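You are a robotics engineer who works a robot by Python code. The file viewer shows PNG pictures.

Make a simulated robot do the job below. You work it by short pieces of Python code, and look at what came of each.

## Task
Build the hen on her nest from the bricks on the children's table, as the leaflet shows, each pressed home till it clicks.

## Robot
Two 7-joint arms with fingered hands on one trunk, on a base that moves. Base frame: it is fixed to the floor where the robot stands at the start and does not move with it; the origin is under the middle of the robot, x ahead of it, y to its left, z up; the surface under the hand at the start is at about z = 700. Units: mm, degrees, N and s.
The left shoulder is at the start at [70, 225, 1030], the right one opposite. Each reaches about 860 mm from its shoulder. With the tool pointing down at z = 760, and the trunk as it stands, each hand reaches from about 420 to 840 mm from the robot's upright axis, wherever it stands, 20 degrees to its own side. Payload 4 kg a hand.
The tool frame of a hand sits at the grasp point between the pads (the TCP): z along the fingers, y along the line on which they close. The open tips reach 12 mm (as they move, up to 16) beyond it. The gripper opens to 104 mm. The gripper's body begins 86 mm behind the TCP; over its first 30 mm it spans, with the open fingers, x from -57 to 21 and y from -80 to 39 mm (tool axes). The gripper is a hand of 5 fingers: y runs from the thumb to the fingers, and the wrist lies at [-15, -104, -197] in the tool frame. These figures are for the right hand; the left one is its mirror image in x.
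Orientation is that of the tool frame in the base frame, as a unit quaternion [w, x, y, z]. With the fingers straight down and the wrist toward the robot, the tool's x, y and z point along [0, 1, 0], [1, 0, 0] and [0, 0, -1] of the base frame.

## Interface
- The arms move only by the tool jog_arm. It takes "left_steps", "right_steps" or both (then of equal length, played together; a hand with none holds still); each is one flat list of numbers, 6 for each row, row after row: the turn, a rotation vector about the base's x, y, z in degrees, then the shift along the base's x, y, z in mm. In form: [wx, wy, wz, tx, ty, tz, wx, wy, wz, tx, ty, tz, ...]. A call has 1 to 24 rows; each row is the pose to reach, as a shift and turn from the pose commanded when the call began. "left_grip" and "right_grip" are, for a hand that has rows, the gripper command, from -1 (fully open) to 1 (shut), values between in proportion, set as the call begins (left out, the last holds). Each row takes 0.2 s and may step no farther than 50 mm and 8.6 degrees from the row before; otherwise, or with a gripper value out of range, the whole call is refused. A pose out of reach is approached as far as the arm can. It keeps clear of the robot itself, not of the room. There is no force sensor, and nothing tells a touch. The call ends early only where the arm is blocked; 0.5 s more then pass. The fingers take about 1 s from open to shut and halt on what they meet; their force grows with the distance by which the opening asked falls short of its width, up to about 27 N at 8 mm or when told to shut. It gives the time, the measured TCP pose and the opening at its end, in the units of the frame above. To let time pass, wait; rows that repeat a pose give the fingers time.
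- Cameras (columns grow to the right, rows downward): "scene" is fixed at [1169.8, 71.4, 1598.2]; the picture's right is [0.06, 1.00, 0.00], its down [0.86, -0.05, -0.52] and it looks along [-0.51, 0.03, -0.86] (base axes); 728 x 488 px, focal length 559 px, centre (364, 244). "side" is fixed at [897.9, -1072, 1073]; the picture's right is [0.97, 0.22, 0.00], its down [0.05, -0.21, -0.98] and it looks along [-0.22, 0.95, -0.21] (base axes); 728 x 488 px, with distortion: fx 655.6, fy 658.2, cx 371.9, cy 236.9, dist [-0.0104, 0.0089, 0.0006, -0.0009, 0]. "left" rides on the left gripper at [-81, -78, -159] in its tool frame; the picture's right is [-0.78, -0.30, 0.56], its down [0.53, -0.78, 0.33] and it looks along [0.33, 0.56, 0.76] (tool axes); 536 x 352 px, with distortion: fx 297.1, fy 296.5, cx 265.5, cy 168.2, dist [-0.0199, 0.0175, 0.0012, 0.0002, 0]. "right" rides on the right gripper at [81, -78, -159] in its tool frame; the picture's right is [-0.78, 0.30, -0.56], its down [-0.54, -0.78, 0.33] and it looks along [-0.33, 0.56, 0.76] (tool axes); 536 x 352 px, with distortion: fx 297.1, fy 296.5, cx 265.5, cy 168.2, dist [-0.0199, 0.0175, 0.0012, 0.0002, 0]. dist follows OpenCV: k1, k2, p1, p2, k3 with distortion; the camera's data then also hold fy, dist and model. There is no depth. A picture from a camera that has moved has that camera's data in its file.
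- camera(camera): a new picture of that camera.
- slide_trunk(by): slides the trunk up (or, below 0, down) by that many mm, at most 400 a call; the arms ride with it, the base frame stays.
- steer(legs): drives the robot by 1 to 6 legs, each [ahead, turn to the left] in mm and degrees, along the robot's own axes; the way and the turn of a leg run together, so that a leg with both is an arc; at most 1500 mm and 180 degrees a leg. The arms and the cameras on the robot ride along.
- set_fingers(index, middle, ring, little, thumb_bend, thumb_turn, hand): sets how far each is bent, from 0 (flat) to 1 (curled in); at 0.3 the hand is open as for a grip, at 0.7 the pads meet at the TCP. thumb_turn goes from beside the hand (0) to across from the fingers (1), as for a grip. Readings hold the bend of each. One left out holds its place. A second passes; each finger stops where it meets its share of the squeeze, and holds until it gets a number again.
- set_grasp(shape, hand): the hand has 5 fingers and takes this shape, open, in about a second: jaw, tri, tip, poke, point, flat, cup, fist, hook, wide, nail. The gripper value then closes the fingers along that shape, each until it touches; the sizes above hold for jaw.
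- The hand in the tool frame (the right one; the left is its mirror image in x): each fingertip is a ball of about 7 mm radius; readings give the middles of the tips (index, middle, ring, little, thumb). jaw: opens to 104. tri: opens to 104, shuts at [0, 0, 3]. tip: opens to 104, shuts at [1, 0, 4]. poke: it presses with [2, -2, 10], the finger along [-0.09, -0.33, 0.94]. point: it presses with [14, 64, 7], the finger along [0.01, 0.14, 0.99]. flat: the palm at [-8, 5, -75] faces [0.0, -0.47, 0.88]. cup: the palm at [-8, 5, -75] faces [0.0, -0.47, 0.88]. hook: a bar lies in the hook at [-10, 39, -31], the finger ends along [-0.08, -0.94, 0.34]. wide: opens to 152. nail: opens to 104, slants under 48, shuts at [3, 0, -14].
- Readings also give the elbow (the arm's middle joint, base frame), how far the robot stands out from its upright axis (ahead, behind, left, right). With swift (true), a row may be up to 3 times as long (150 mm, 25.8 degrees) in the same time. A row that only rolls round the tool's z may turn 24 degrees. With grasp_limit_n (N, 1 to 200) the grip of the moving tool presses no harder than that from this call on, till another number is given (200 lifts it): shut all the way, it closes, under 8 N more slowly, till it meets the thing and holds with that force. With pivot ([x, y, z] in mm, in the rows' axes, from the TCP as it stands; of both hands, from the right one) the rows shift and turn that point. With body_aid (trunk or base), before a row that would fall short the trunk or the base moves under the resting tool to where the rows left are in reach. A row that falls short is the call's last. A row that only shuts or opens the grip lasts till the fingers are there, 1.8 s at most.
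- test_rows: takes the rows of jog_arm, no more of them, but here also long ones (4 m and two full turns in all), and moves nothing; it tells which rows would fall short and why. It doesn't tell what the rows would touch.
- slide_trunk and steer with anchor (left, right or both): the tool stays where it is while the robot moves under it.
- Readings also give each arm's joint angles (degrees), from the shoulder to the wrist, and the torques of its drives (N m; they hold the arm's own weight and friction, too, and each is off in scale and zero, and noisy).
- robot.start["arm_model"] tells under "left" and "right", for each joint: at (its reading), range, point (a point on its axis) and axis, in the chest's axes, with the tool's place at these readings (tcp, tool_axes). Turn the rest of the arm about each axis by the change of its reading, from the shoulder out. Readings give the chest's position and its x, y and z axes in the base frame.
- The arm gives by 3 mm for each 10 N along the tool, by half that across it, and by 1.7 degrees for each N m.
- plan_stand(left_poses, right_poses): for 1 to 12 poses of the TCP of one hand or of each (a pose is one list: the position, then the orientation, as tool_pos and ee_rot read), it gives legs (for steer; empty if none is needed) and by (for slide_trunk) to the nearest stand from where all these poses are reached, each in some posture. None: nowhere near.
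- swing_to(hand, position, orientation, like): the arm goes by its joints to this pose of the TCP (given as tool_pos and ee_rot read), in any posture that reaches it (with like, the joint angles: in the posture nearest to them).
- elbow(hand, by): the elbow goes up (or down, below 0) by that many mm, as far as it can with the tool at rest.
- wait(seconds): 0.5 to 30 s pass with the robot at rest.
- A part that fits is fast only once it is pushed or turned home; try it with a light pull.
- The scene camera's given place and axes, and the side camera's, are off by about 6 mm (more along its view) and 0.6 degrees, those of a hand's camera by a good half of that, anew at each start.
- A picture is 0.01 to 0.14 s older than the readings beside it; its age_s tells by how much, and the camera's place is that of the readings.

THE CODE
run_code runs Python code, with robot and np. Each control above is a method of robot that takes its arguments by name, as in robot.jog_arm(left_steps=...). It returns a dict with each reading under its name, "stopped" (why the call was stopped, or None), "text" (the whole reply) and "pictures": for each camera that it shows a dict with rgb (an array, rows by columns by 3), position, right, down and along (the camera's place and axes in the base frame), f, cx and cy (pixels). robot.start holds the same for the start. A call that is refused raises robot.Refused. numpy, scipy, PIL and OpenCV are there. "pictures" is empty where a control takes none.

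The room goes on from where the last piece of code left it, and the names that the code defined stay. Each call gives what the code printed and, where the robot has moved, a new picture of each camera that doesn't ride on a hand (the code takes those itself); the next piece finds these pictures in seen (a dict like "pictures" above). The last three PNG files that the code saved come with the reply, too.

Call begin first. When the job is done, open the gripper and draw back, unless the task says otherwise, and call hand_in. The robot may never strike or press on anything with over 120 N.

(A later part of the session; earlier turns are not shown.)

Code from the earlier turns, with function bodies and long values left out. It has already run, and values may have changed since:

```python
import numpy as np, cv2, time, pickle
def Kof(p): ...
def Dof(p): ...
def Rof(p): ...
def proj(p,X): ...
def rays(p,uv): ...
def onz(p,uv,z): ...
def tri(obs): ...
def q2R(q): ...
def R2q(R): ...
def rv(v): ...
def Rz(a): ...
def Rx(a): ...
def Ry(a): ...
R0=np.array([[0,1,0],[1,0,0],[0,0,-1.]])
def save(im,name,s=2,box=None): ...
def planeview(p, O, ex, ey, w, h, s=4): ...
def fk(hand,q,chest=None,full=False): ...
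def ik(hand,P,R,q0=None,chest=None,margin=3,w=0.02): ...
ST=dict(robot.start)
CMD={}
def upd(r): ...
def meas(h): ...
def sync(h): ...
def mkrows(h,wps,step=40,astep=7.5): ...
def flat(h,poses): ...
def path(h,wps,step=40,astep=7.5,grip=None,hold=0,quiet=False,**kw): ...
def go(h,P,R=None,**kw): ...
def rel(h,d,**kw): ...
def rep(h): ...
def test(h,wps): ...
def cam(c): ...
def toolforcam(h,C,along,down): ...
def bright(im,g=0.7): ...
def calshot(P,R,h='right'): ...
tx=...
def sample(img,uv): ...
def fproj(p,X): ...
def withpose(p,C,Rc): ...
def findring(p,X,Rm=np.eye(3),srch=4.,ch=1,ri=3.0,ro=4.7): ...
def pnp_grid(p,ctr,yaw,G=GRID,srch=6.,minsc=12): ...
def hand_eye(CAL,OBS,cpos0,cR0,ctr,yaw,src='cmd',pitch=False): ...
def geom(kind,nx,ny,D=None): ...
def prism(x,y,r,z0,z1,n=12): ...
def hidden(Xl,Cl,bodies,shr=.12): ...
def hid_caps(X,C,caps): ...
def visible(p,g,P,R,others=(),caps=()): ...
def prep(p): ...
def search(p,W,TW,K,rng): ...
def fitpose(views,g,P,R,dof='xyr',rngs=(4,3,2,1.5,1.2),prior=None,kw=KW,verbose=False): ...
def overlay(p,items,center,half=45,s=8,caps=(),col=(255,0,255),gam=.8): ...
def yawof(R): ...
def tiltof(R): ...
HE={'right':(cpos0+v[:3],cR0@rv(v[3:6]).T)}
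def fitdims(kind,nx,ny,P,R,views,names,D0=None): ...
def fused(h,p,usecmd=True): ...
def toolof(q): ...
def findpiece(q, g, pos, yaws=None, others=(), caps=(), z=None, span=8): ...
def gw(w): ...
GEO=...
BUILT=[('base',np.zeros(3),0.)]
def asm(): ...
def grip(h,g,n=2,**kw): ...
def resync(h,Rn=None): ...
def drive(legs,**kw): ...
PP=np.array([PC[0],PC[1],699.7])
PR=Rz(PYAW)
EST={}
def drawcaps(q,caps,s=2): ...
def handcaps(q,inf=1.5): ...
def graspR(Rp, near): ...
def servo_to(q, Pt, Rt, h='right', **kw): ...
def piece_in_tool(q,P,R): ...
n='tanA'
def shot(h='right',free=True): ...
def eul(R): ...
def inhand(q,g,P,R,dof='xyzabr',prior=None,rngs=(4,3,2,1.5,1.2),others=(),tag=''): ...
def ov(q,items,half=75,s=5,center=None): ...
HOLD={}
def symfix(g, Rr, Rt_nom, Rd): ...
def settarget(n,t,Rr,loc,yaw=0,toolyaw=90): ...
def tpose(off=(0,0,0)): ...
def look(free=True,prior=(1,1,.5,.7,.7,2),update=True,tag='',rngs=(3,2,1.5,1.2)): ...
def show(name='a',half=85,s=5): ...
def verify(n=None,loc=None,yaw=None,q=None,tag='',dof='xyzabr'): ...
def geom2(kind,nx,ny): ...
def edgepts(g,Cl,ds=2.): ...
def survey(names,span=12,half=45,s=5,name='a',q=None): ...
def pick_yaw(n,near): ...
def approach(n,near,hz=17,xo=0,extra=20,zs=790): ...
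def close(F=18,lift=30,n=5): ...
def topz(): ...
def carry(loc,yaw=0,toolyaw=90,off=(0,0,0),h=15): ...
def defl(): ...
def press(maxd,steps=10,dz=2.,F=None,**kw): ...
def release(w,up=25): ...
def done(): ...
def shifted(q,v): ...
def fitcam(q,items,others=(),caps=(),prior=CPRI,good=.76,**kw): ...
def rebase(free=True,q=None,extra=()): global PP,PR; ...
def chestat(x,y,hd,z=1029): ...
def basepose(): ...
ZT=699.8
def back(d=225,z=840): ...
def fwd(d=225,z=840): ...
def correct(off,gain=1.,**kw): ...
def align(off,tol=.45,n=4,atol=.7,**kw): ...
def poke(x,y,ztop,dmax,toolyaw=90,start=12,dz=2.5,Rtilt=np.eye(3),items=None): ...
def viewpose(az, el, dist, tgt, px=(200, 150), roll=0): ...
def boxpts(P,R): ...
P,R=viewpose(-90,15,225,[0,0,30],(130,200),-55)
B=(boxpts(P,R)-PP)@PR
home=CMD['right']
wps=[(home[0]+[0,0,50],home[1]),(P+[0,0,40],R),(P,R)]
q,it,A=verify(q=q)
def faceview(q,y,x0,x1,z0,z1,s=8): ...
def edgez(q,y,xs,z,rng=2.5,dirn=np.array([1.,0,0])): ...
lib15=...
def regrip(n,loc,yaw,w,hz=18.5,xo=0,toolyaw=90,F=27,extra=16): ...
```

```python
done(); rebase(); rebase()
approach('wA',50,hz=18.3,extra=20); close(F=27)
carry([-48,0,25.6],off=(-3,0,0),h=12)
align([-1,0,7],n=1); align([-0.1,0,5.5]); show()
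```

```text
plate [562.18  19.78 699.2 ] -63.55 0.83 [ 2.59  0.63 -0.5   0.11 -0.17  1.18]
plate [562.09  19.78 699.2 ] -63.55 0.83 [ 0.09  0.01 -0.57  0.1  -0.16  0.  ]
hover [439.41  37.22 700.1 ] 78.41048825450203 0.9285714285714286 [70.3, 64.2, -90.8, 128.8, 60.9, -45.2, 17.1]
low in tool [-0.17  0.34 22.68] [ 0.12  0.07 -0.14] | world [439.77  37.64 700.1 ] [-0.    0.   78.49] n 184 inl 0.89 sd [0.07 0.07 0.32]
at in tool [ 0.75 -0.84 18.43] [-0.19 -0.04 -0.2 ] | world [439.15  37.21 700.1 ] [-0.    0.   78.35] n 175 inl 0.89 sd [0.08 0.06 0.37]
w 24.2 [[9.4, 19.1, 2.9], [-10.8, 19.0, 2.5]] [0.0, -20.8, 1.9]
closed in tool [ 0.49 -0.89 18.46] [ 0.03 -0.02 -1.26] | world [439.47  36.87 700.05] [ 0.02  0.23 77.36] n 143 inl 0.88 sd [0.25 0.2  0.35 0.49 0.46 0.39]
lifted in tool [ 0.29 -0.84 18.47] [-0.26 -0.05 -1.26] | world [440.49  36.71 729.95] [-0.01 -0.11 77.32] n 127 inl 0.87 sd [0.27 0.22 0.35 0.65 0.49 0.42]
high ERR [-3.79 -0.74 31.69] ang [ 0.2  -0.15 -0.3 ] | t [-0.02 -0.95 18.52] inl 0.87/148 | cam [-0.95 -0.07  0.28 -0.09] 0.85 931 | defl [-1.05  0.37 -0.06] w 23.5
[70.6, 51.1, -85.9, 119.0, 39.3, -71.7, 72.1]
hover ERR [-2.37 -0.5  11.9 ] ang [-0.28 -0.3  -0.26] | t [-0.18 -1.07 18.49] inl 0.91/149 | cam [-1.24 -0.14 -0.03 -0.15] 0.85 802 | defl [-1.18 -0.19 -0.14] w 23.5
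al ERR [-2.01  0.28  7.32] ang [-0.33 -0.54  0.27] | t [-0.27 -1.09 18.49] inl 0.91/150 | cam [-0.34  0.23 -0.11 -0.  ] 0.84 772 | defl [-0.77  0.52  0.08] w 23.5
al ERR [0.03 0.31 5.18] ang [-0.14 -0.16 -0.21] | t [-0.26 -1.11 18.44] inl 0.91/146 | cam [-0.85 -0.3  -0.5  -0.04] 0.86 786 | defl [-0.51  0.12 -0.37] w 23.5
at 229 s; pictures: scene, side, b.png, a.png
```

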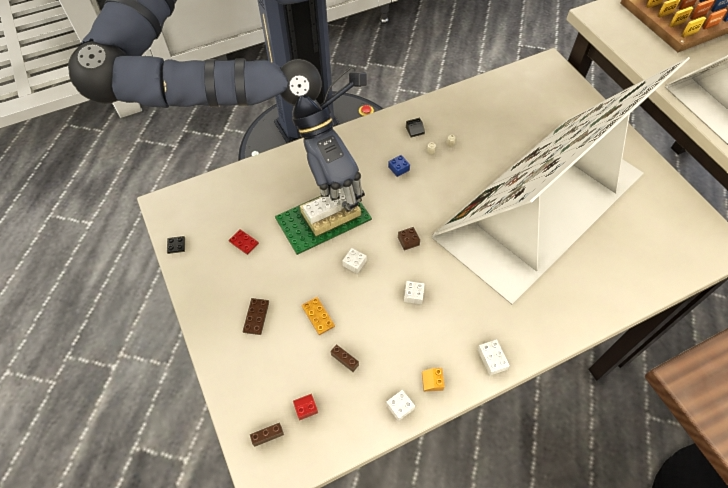

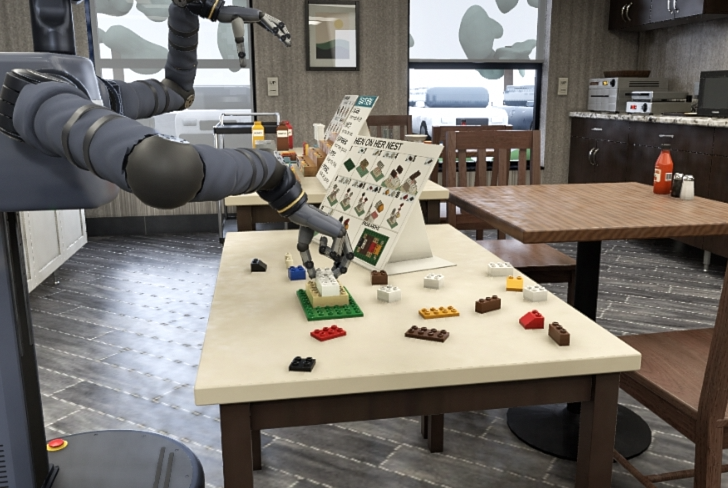

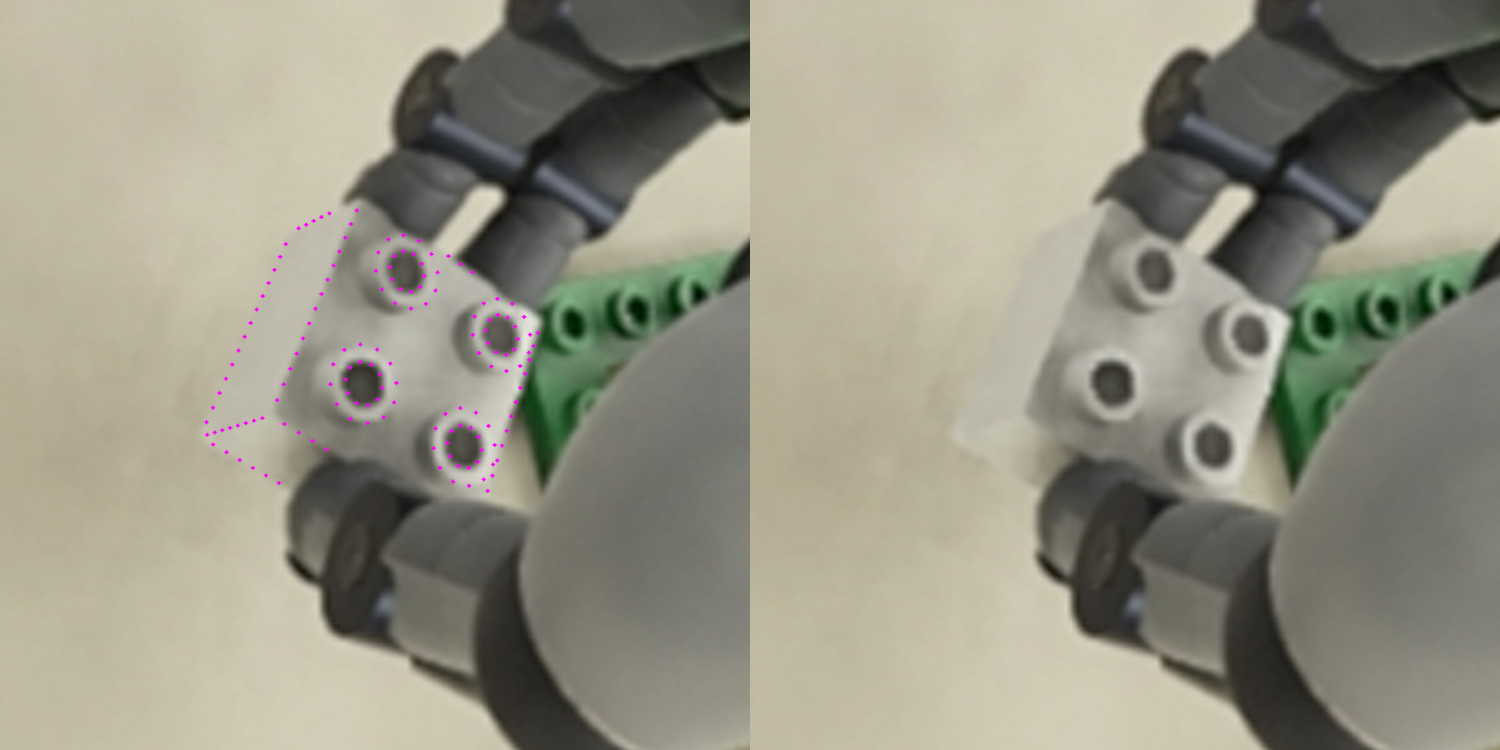

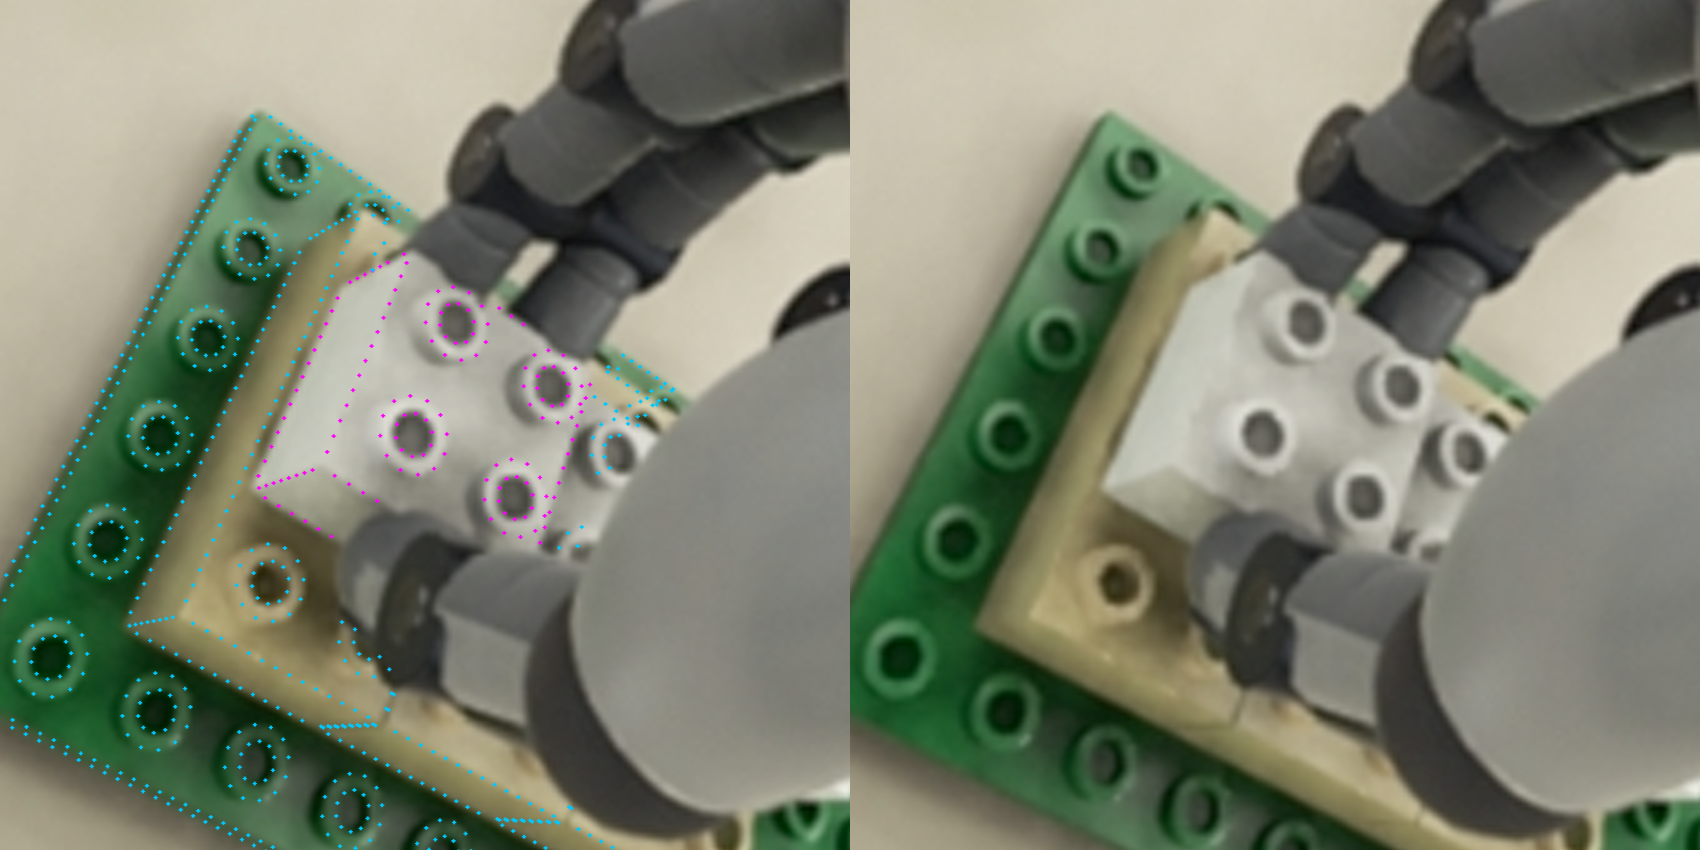

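```python
press(12,steps=11)
if HOLD['e'][2]<1.0: release(50)
else: show()
```

```text
pr ERR [-0.09 -0.03  4.08] ang [-0.18 -0.01  0.29] | t [-0.25 -1.13 18.45] inl 0.92/144 | cam [-1.02  0.11 -0.08  0.3 ] 0.86 770 | defl [-0.86  0.09  0.55] w 23.5
pr ERR [-0.02  0.11  3.44] ang [-0.12  0.22  0.37] | t [-0.32 -1.07 18.47] inl 0.91/146 | cam [-1.59 -0.35  0.5   0.27] 0.86 769 | defl [-0.82  0.06  1.92] w 23.5
pr ERR [0.01 0.12 3.12] ang [0.02 0.17 0.78] | t [ 0.23 -1.16 18.43] inl 0.91/147 | cam [-1.03 -0.79  0.07  0.09] 0.85 779 | defl [-0.52 -0.45  3.57] w 23.3
pr ERR [0.05 0.17 2.96] ang [0.05 0.4  0.81] | t [-0.23 -1.07 18.32] inl 0.88/148 | cam [-1.01 -0.25 -0.08  0.08] 0.85 769 | defl [-0.76 -0.11  5.31] w 23.2
pr ERR [-0.15  0.03  0.19] ang [-0.03  0.72  0.96] | t [-0.11 -1.14 18.43] inl 0.92/153 | cam [-1.32  0.24  0.39  0.09] 0.86 773 | defl [-0.86 -0.06  4.64] w 23.2
pr ERR [-0.07  0.2  -0.39] ang [0.03 0.71 0.98] | t [-0.23 -1.05 18.41] inl 0.91/152 | cam [-1.56  0.19  0.51  0.05] 0.86 769 | defl [-0.86 -0.01  6.05] w 23.2
pr ERR [ 0.01  0.3  -0.68] ang [0.13 0.87 1.08] | t [-0.3  -1.11 18.45] inl 0.89/151 | cam [-1.2  -0.32 -0.    0.06] 0.86 763 | defl [-0.75  0.04  7.8 ] w 23.4
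pr ERR [ 0.08  0.43 -0.91] ang [0.2  0.85 1.03] | t [-0.38 -1.12 18.44] inl 0.89/136 | cam [-0.65 -0.69 -0.42  0.  ] 0.87 740 | defl [-0.65  0.1   9.56] w 23.5
pr ERR [ 0.25  0.59 -0.98] ang [0.34 0.71 1.14] | t [-0.69 -1.02 18.28] inl 0.87/122 | cam [-0.44 -0.52 -0.27 -0.06] 0.84 737 | defl [-0.67  0.24 11.33] w 24.1
pr ERR [ 0.4   0.84 -1.27] ang [0.45 0.65 1.22] | t [-0.95 -1.17 18.13] inl 0.89/120 | cam [-1.36  0.19 -0.11 -0.06] 0.85 780 | defl [-0.35  0.52 12.89] w 24.4
 wA 6dof [ 0.2   0.51 -0.77] [0.51 0.15 0.74] inl 0.92 | z only -0.19 inl 0.90 | cam [ 0.03  0.42 -0.39  0.08] 0.86
at 238 s; pictures: scene, side, a.png
```

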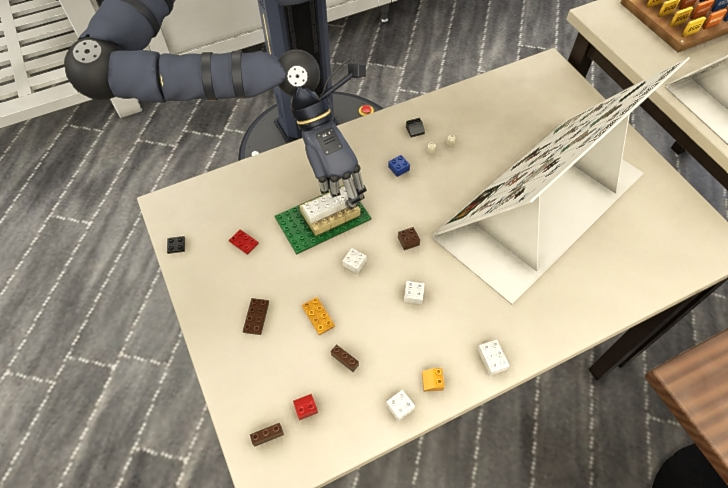

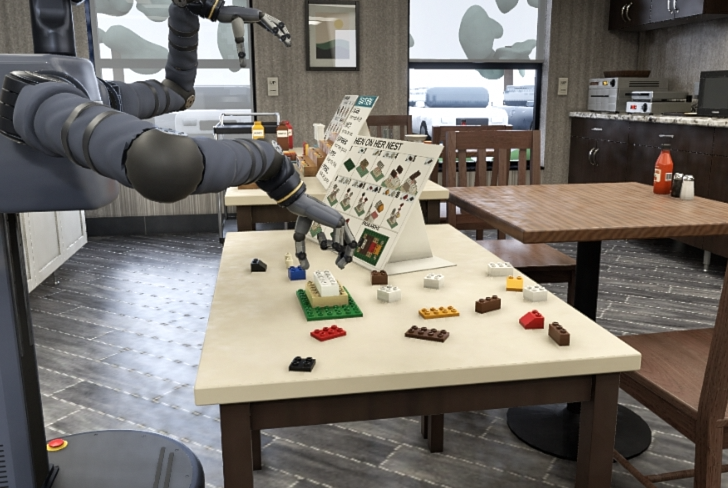

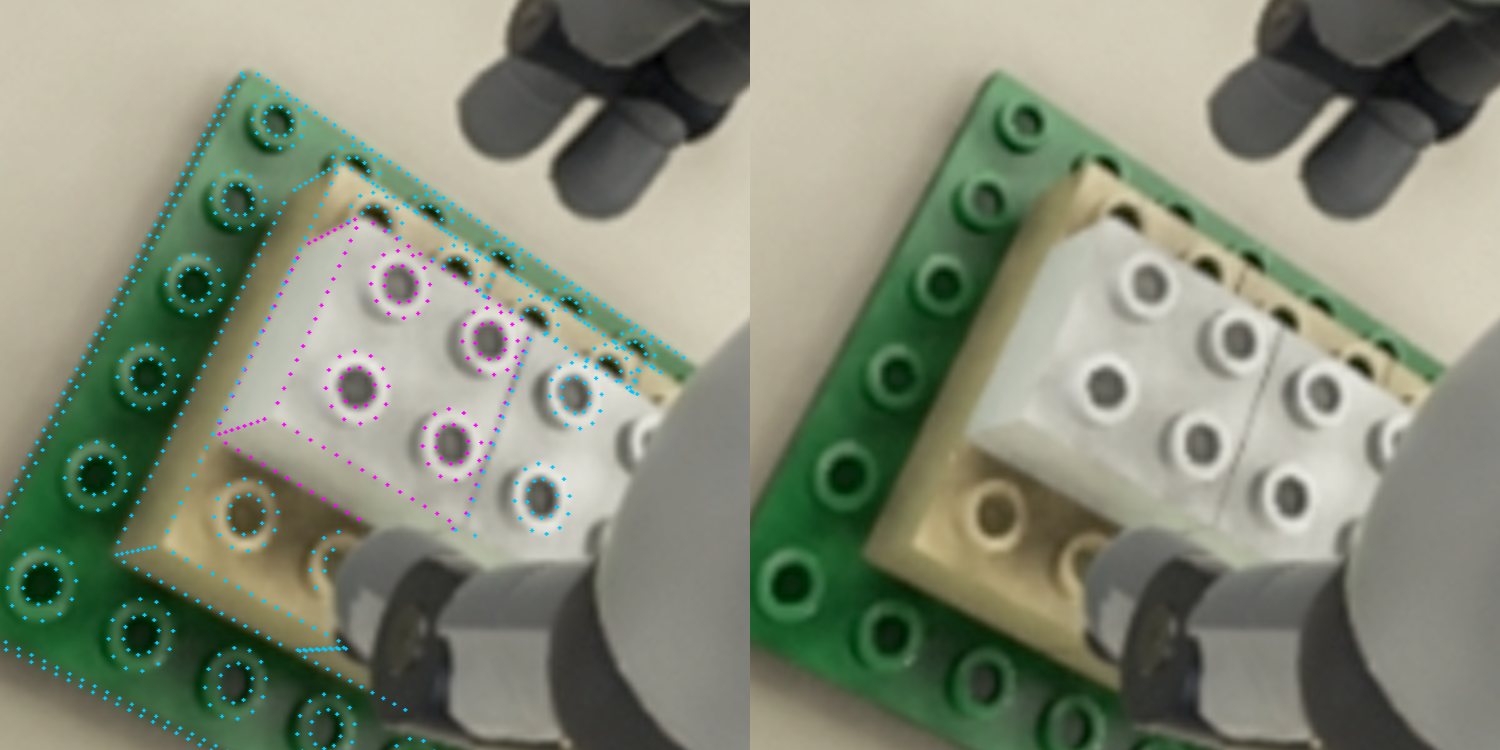

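```python
done(); rebase()
rel('right',[0,0,50],quiet=True)
upd(robot.set_grasp(shape='tip',hand='right')); grip('right',0.7,grasp_limit_n=200)
home=CMD['right']
P,R=viewpose(-90,15,235,[0,0,30],(130,200),-55)
path('right',[(P+[0,0,40],R),(P,R)],quiet=True)
q=shot(); q,info=fitcam(q,asm(),(),handcaps(q),good=.7); print(info)
for nm,y,x0,x1,z in [('plate top',-47.8,-40,70,6.4),('tanC top',-31.8,-62,-34,25.6),('tanB top',-31.8,-30,-2,25.6),('tanA top',-31.8,2,30,25.6),('wA top',-15.8,-62,-34,44.8),('w top',-15.8,-30,30,44.8)]:
    dz,st=edgez(q,y,np.linspace(x0,x1,13),z); print(nm,'med %.2f'%np.median(dz),np.round(dz,1),int(np.median(st)))
save(faceview(q,-16,-90,90,-15,65),'a',1)
path('right',[(P+[0,0,50],R),([600,-140,850],Rz(40)@R0)],quiet=True)
for Pq,yaw in [([961,-72,717],110),([961,-72,717],-70),([961,-72,790],-70)]:
    for d in(225,255):
        b=d*np.array([np.cos(np.radians(25)),np.sin(np.radians(25))]); qq,e=ik('right',np.array(Pq,float),Rz(yaw)@R0,[90,60,-105,90,70,-60,0],chestat(b[0],b[1],25)); print(yaw,d,round(e),qq)
```

```text
plate [561.86  19.31 699.2 ] -63.61 0.86 [ 0.18  0.44 -0.39  0.14  0.    0.07]
{'n': 1378, 'inl': 0.74, 'd': array([ 0.25, -0.55, -0.88,  0.13,  0.12, -0.05]), 'sd': array([0.16, 0.08, 0.08, 0.05, 0.05, 0.09])}
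plate top med -0.06 [-0.1  0.1 -0.1 -0.1 -0.1 -0.2  0.   0.  -0.   0.2 -0.1 -0.  -0.1] 39
tanC top med -0.11 [ 0.  -0.1 -0.  -0.3 -0.2 -0.1 -0.1 -0.1 -0.1 -0.3  1.3 -0.3 -0.1] 17
tanB top med 0.05 [-0.1 -0.2  0.1  0.1 -0.1 -0.2 -0.   0.  -0.   0.2  0.2  0.2  0.2] 20
tanA top med 0.03 [-0.1 -0.1  0.   0.  -0.  -0.   0.1 -0.   0.2  0.4  0.4  0.4  0.4] 17
wA top med -0.01 [ 1.4 -0.2 -0.3  0.8  0.9 -0.1 -0.1 -0.  -0.2  0.9  0.8  1.1 -0.1] 24
w top med 0.10 [-0.   1.1  0.   0.  -0.   0.1  0.2  0.1  0.1  0.2  0.2  1.3  0.3] 28
110 225 14 [  77.63   35.52  -80.1     7.31  119.43  -92.44 -115.48]
110 255 0 [  74.28   40.93  -69.83   16.53  111.77  -95.11 -111.61]
-70 225 0 [  83.47   43.85 -100.71   61.85   59.41  -90.65  117.58]
-70 255 0 [  83.2    49.53 -100.02   72.03   58.24  -93.03  121.55]
-70 225 0 [ 90.91  45.99 -99.88  65.67  60.81 -97.61 114.46]
-70 255 0 [  90.9    51.56  -99.11   75.5    60.24 -100.11  118.09]
at 247 s; pictures: scene, side, a.png
```

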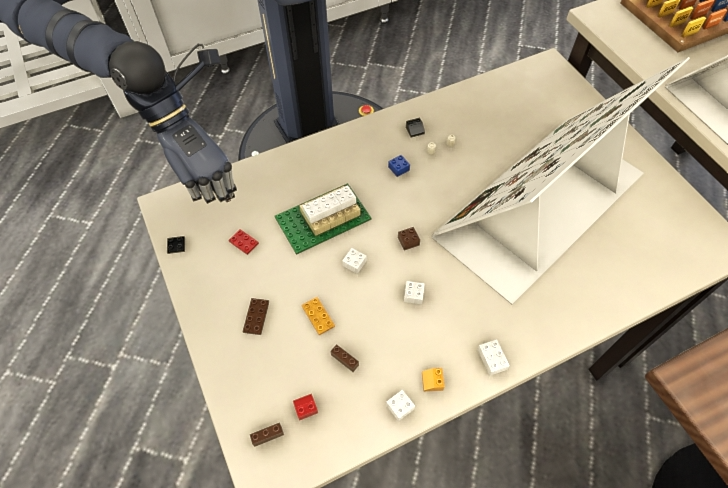

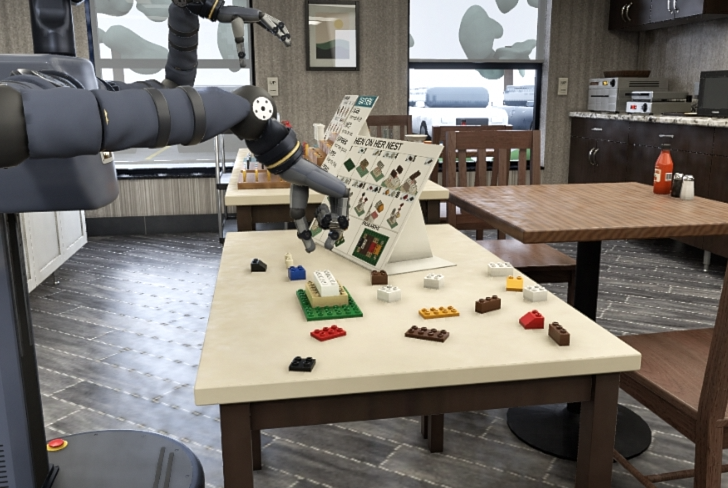

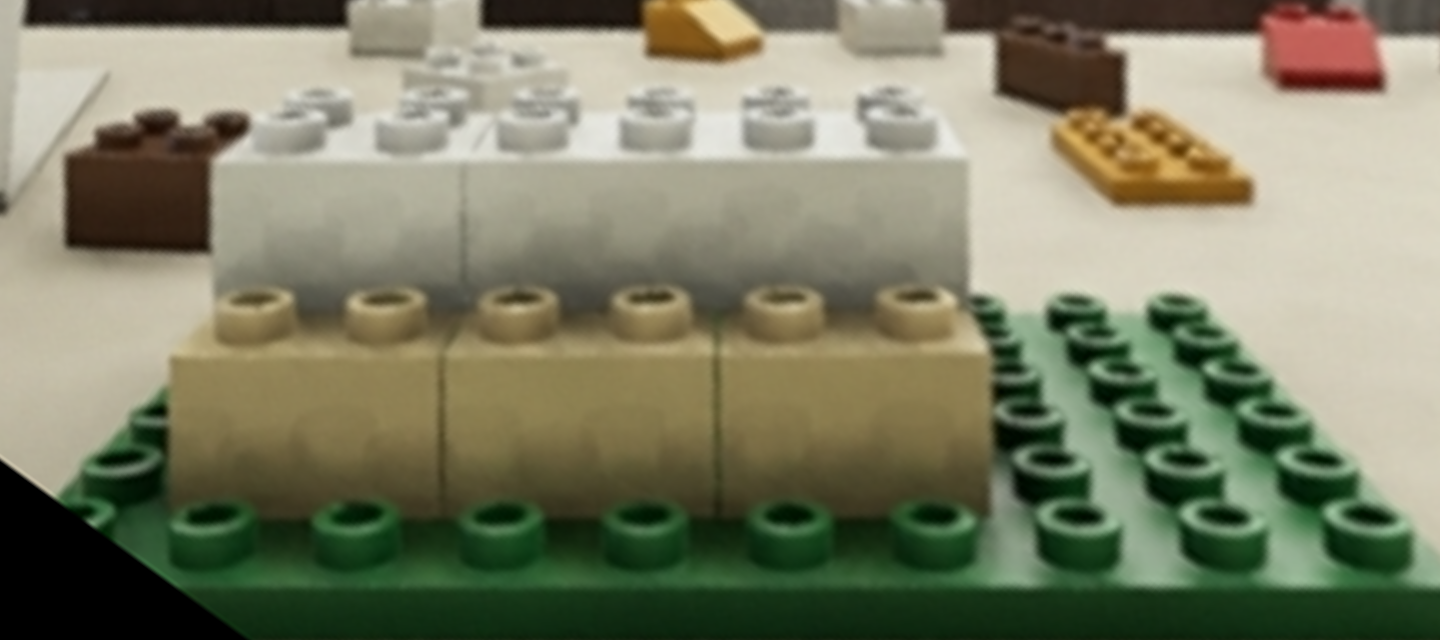

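```python
src=open('lib11.py').read()
src=src.replace("def approach(n,near,hz=17,xo=0,extra=20,zs=790):","def approach(n,near,hz=17,xo=0,extra=20,zs=790,tx=0):")
src=src.replace("def tp(h): return np.array([P[0],P[1],ZT+h])+R@[xo,0,0],Rz(pick_yaw(n,near))@R0","def tp(h):\n        Rt=Rz(pick_yaw(n,near))@R0; return np.array([P[0],P[1],ZT+h])+R@[xo,0,0]-Rt@[tx,0,0],Rt")
open('lib11.py','w').write(src); exec(src)
drive([[225,0]])
approach('b13A',45,hz=18.3,extra=20,tx=-1); close(F=22)
```

```text
stopped None [201.5, 90.3, 24.6] [202.6, 94.9, 1048.1] 24.840367156340747 [533.0, 270.0, 597.0, 620.0]
hover [846.32  50.27 699.8 ] 48.01654218083685 0.8484848484848485 [56.1, 65.0, -65.4, 100.2, 68.1, -49.6, 12.0]
low in tool [-0.36  0.99 21.75] [-0.06 -0.07 -0.16] | world [846.    50.81 699.8 ] [-0.    0.   47.77] n 170 inl 0.74 sd [0.09 0.08 0.32]
at in tool [-1.01  0.27 18.86] [-0.05 -0.05 -0.28] | world [846.59  50.81 699.8 ] [-0.   0.  47.6] n 172 inl 0.72 sd [0.09 0.08 0.3 ]
w 37.5 [[-1.0, 25.5, 3.4], [-8.6, -2.5, -57.1]] [0.1, -29.3, 2.9]
closed in tool [-1.75 -1.83 19.1 ] [-0.06  0.3  -0.76] | world [845.7   48.16 699.93] [-0.28  0.28 47.13] n 135 inl 0.82 sd [0.32 0.14 0.37 0.51 0.56 0.42]
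lifted in tool [-1.16 -1.82 19.27] [0.31 1.02 4.13] | world [845.15  49.04 728.87] [-0.55  0.98 52.  ] n 143 inl 0.82 sd [0.3  0.1  0.36 0.46 0.6  0.35]
at 258 s; pictures: scene, side, b.png
```

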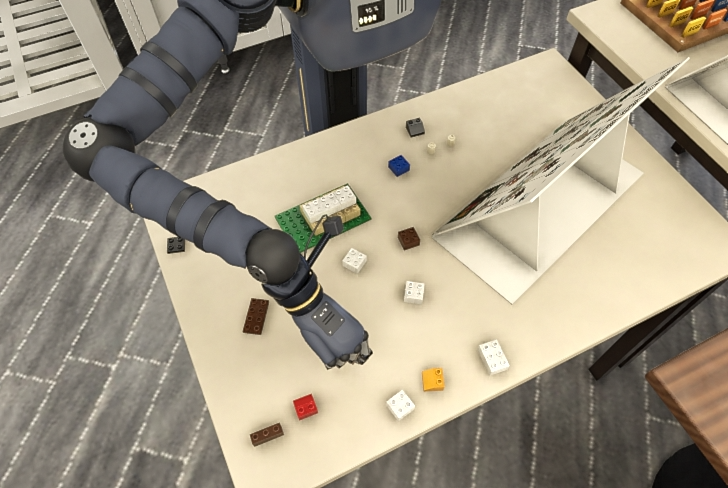

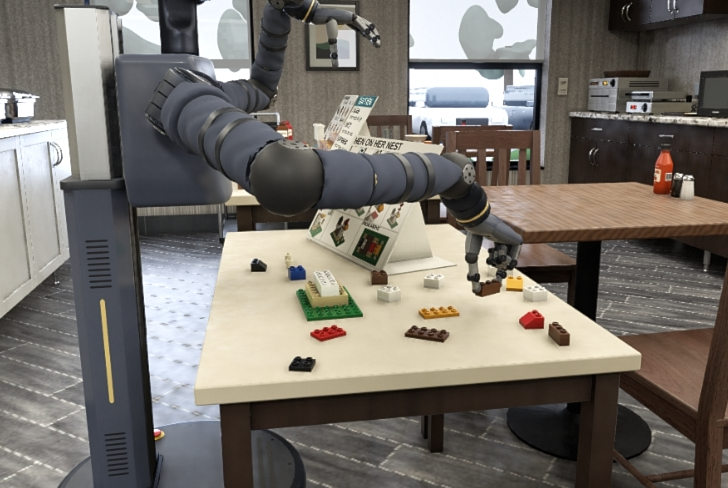

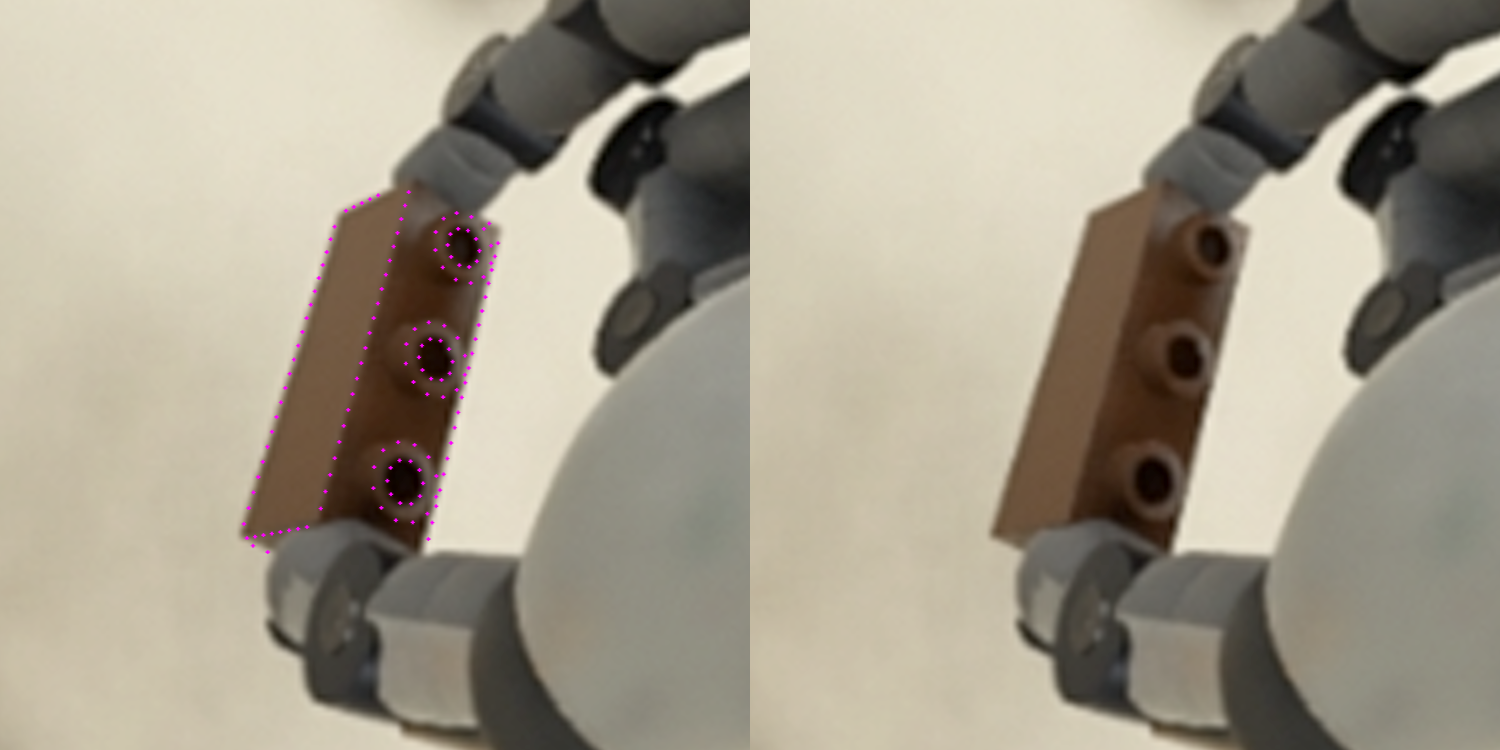

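```python
def recheck(prior=(1.5,1.5,.5,2,2,5),tag='re'):
    q=shot(); Pt,Rt=toolof(q); g=GEO[HOLD['n']]; P,R,t,Rr=inhand(q,g,Pt+Rt@HOLD['t'],Rt@HOLD['Rr'],prior=prior,tag=tag,rngs=(5,4,3,2,1.5,1.2)); HOLD.update(t=t,Rr=Rr,q=q,P=P,R=R); print(ST['right_width'],q['tips'][0],q['tips'][4])
    save(np.hstack([ov(q,[(g,P,R)]),overlay(q,[],P+[0,0,10],75,5)]),'b',1)
recheck(); upd(robot.wait(seconds=2)); recheck()
rel('right',[0,0,10],quiet=True); recheck(); print(ST['right_elbow'])
```

```text
re in tool [-1.1  -1.84 19.45] [0.68 1.26 4.17] | world [845.07  48.97 728.68] [-0.48  1.42 52.04] n 139 inl 0.82 sd [0.39 0.11 0.44 0.51 0.78 0.41]
38.1 [ 3.5 26.6  3.5] [ -3.2 -29.6   2.5]
re in tool [ 1.92 -1.95 19.84] [2.36 1.43 2.01] | world [842.76  50.92 728.29] [ 0.52  2.78 49.89] n 135 inl 0.79 sd [0.38 0.1  0.44 0.53 0.76 0.4 ]
39.0 [ 4.3 26.2  4.2] [  2.5 -29.4   3.2]
re in tool [ 2.12 -1.96 20.04] [3.23 1.55 1.78] | world [843.21  51.18 738.03] [ 1.01  3.52 49.64] n 135 inl 0.78 sd [0.41 0.12 0.46 0.56 0.84 0.45]
39.0 [ 4.3 26.2  4.2] [  2.5 -29.4   3.2]
[607.2, -287.0, 973.0]
at 260 s; pictures: scene, side, b.png
```

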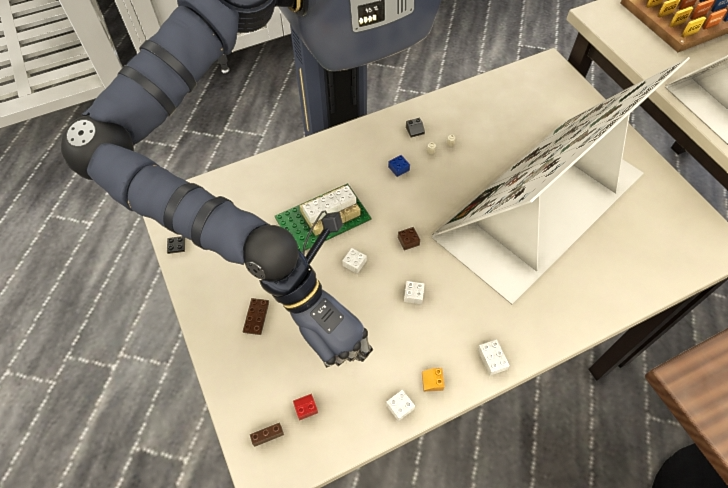

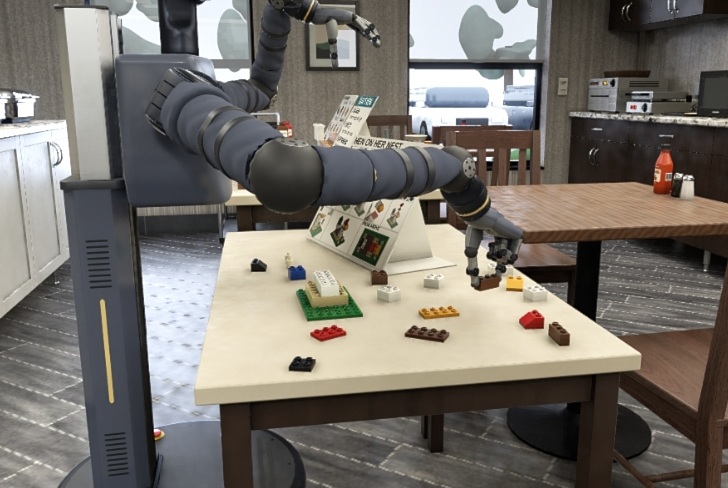

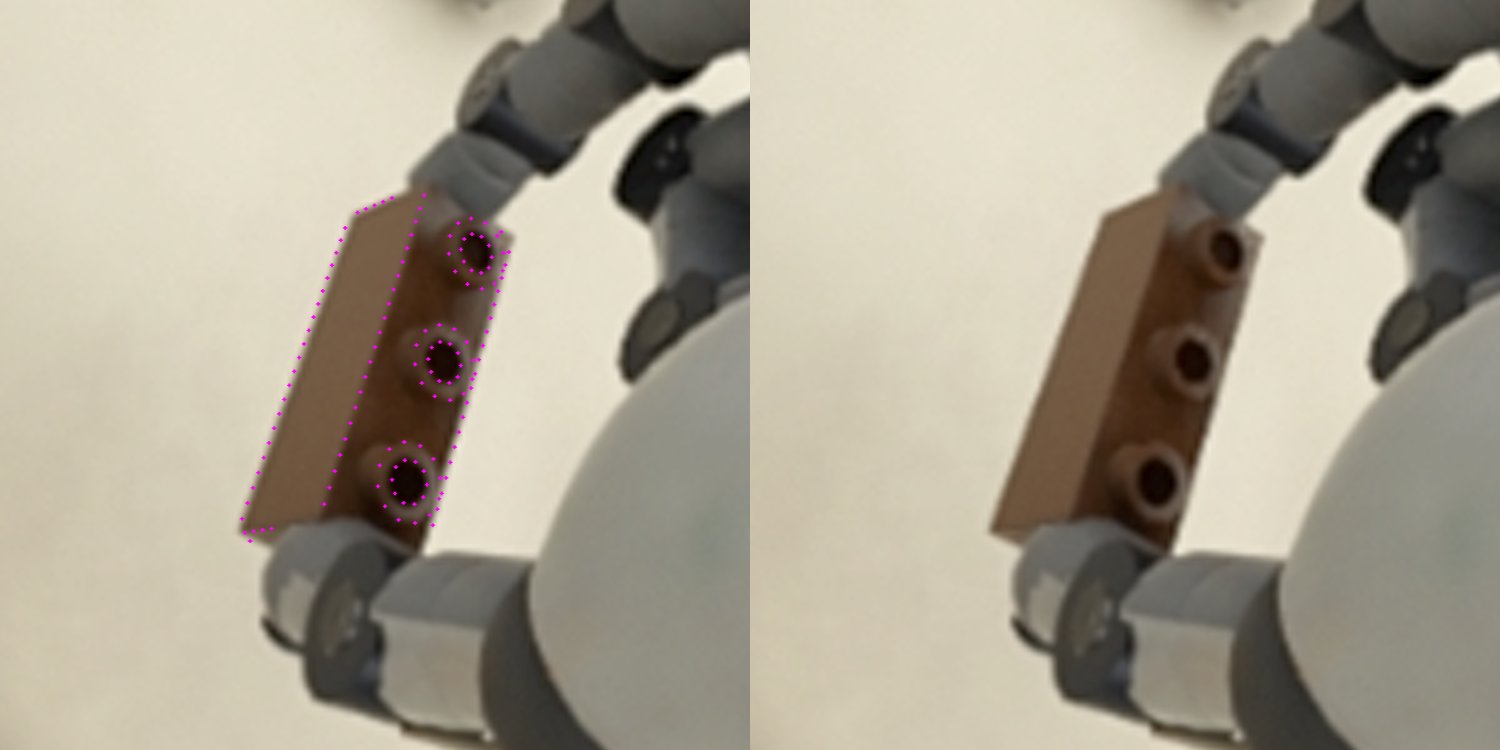

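```python
def setdown(w,xy=None,yaw=None):
    q=HOLD['q']; g=GEO[HOLD['n']]; P,R=HOLD['P'],HOLD['R']; Rd=Rz(yawof(R) if yaw is None else yaw); Rt=Rd@HOLD['Rr'].T
    Pd=np.array([P[0],P[1],ZT]) if xy is None else np.array([xy[0],xy[1],ZT])
    Pt=Pd-Rt@HOLD['t']
    servo_to(q,Pt+[0,0,8],Rt,step=15,quiet=True); rel('right',[0,0,-8.3],step=3,quiet=True)
    grip('right',gw(w),n=5); EST[HOLD['n']]=(Pd,Rd)
setdown(68)
rel('right',[0,0,25],step=10,quiet=True)
approach('b13A',45,hz=17.0,extra=20,tx=0,zs=745); close(F=12,lift=15,n=8)
upd(robot.wait(seconds=2)); recheck(); upd(robot.wait(seconds=2)); recheck()
```

```text
hover [843.55  49.65 699.8 ] 44.293478965201246 0.7065868263473054 [55.0, 64.7, -64.0, 100.4, 68.1, -49.9, 10.7]
low in tool [-0.35  0.32 21.24] [-0.09  0.24 -0.72] | world [844.16  49.86 699.8 ] [-0.    0.   43.75] n 168 inl 0.72 sd [0.1  0.08 0.33]
at in tool [ 0.21 -0.21 17.2 ] [-0.11 -0.28  0.41] | world [843.91  49.75 699.8 ] [-0.    0.   44.08] n 165 inl 0.77 sd [0.1  0.08 0.33]
w 41.4 [[0.4, 24.9, 4.0], [-8.7, -3.1, -57.5]] [0.7, -31.9, 3.7]
closed in tool [ 0.03 -2.92 17.45] [ 0.04 -0.17  0.42] | world [842.1   47.59 699.91] [ 0.    0.23 44.09] n 146 inl 0.73 sd [0.31 0.1  0.37 0.43 0.52 0.35]
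lifted in tool [ 0.02 -2.92 17.64] [0.33 0.07 0.31] | world [840.92  47.83 714.13] [ 0.07  0.57 43.98] n 146 inl 0.79 sd [0.32 0.1  0.36 0.48 0.64 0.34]
re in tool [ 0.23 -3.   17.88] [1.32 0.48 0.14] | world [840.73  48.08 713.71] [ 0.5   1.55 43.82] n 143 inl 0.76 sd [0.43 0.12 0.46 0.55 0.89 0.41]
41.4 [ 0.4 24.9  4. ] [  0.7 -31.9   3.7]
re in tool [ 0.3  -3.01 18.09] [1.89 0.76 0.09] | world [840.61  48.15 713.49] [ 0.72  2.16 43.77] n 143 inl 0.69 sd [0.43 0.12 0.46 0.55 0.88 0.41]
41.4 [ 0.4 24.9  4. ] [  0.7 -31.9   3.7]
at 275 s; pictures: scene, side, b.png
```

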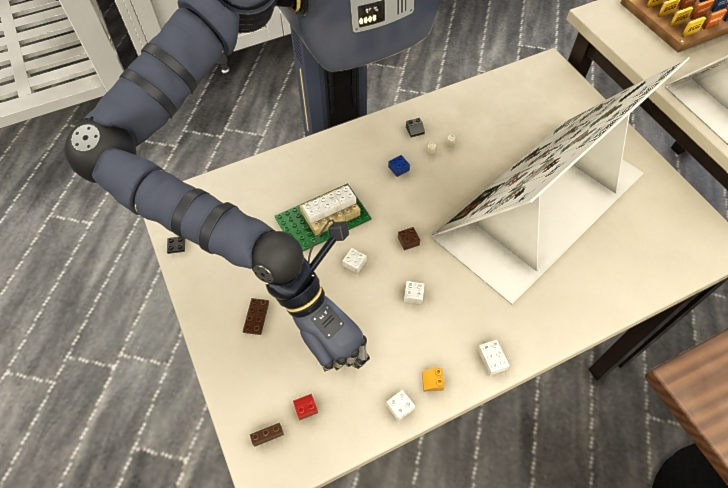

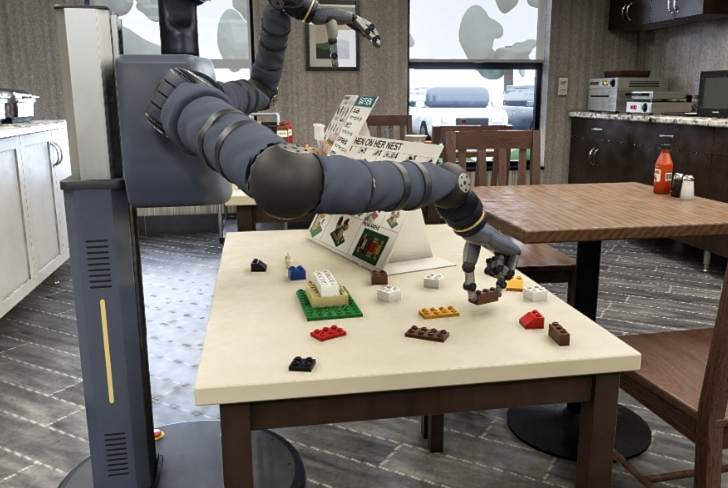

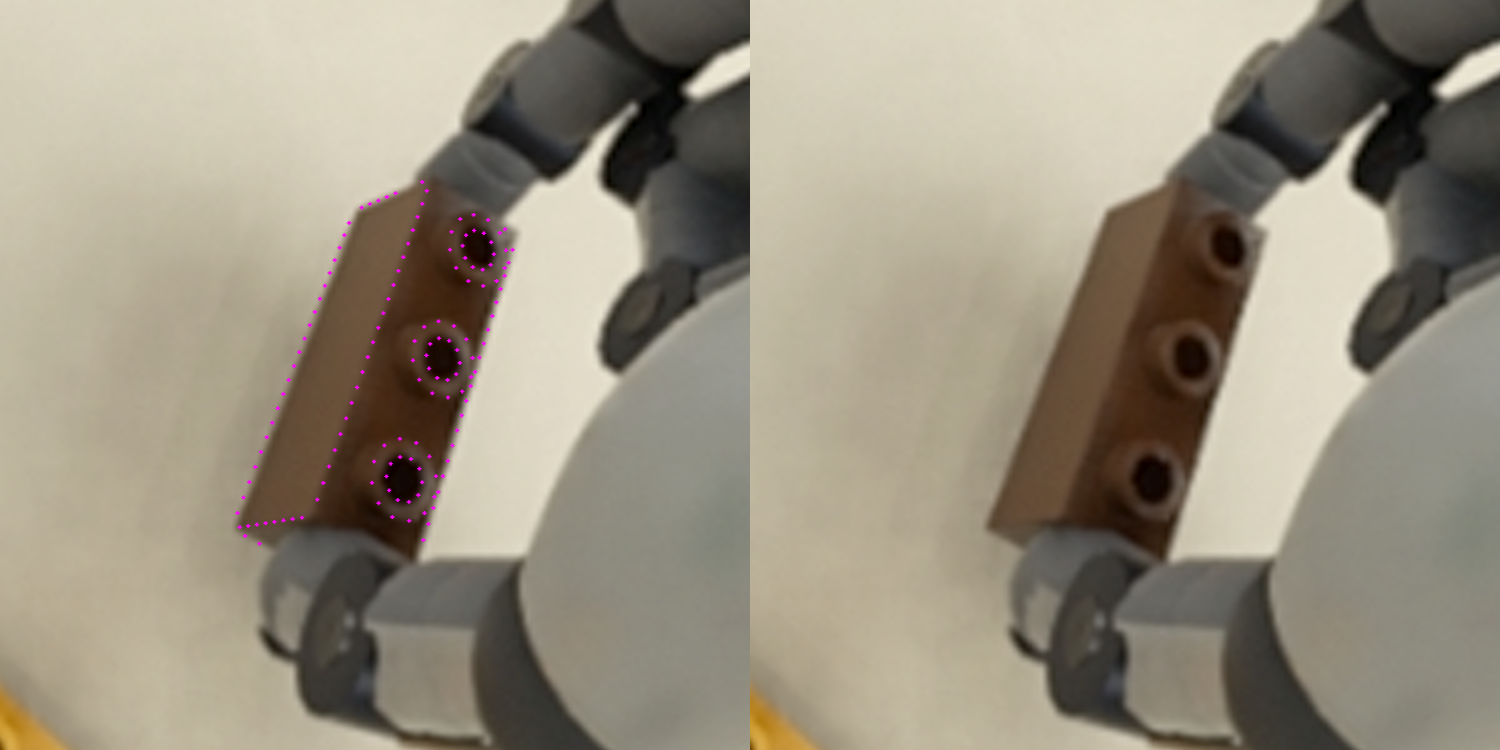

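```python
src=open('lib9.py').read()
src=src.replace("HOLD={}\n","")
src=src.replace("q=shot(free=free); g=GEO[HOLD['n']];","anchor(); q=shot(free=free); g=GEO[HOLD['n']];")
src+=r'''
def anchor():
    if HOLD.get('tz0') is None: return
    g=GEO[HOLD['n']]; cz=np.array([0,0,g['h']*.8]); Rr=HOLD['Rr']; c=HOLD['t']+Rr@cz; Rb=HOLD.get('Rb',R0)
    Rn=Rb.T@Rz(yawof(Rb@Rr)); cam_=HE['right'][0]; zc=(np.array([0,0,HOLD['tz0']])+Rn@cz)[2]
    c=cam_+(c-cam_)*(zc-cam_[2])/(c[2]-cam_[2]); HOLD['t']=c-Rn@cz; HOLD['Rr']=Rn
'''
open('lib9.py','w').write(src)
_c=correct; exec(src); correct=_c
src=open('lib11.py').read()
src=src.replace("g=GEO[HOLD['n']]; r=grip('right',1,n=n","HOLD['tz0']=HOLD['t'][2]; g=GEO[HOLD['n']]; r=grip('right',1,n=n")
open('lib11.py','w').write(src); _a=align; exec(src); align=_a
HOLD['tz0']=17.3; anchor(); print(HOLD['t'],eul(R0@HOLD['Rr']))
back()
upd(robot.elbow(hand='right',by=90)); print(ST['right_elbow'],ST['right_joint angles']); resync('right')
settarget(HOLD['n'],HOLD['t'],HOLD['Rr'],[-24,-24,25.6],0,180); Pt,Rt=tpose([0,-3,12]); print(test('right',[(Pt+[0,0,80],Rt),(Pt,Rt)]))
carry([-24,-24,25.6],toolyaw=180,off=(0,-3,0),h=12)
align([0,-1,7],n=1); align([0,-.1,5.5]); show()
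```

```text
[ 0.22 -3.17 17.3 ] [-0.    0.    0.09]
stopped None [-2.3, -0.4, 24.3] [0.2, 1.0, 1048.3] 24.399382132543856 [535.0, 270.0, 598.0, 620.0]
[329.9, -458.3, 1037.9] [57.5, 85.7, -59.2, 116.5, 75.8, -53.7, 18.8]
every row is in reach
right fingertips at the last pose, as now bent (base frame): [[514.0, 54.0, 749.0], [534.0, 34.0, 811.0], [550.0, 39.0, 818.0], [561.0, 43.0, 824.0], [539.0, 3.0, 750.0]]
high ERR [-0.07 -4.65 30.66] ang [-0.5  -0.03  0.28] | t [-0.19 -2.88 17.58] inl 0.84/140 | cam [-0.2  -0.76 -0.95  0.04] 0.84 894 | defl [-1.17 -1.01 -1.02] w 40.5
[57.5, 52.4, -62.7, 96.7, 101.5, -70.4, -57.6]
hover ERR [ 0.62 -2.41 12.46] ang [0.29 0.21 0.66] | t [-0.27 -2.79 17.61] inl 0.87/146 | cam [-0.38 -0.05 -0.44  0.14] 0.83 796 | defl [-0.42 -0.98 -0.49] w 40.5
al ERR [-0.8  -0.38  7.17] ang [ 0.16 -0.16 -0.36] | t [-0.31 -2.81 17.57] inl 0.86/148 | cam [-1.04  0.28 -0.25  0.06] 0.81 779 | defl [-0.56  0.16 -0.33] w 40.5
al ERR [ 0.08 -0.9   4.41] ang [-0.3   0.11 -0.07] | t [-0.22 -2.85 17.55] inl 0.86/146 | cam [-0.66 -0.13 -0.39  0.12] 0.83 732 | defl [-0.94 -0.17 -1.06] w 40.5
al ERR [-0.56  0.49  6.31] ang [-0.07 -0.07  0.03] | t [-0.23 -2.72 17.58] inl 0.89/150 | cam [-0.56  0.29 -0.03  0.07] 0.8 787 | defl [-0.62  0.43 -0.16] w 40.5
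al ERR [-0.05 -0.59  5.02] ang [ 0.24 -0.08  0.08] | t [-0.27 -2.79 17.59] inl 0.85/150 | cam [-0.96  0.14  0.42  0.06] 0.83 756 | defl [-1.09  0.25 -0.25] w 40.5
at 289 s; pictures: scene, side, a.png
```

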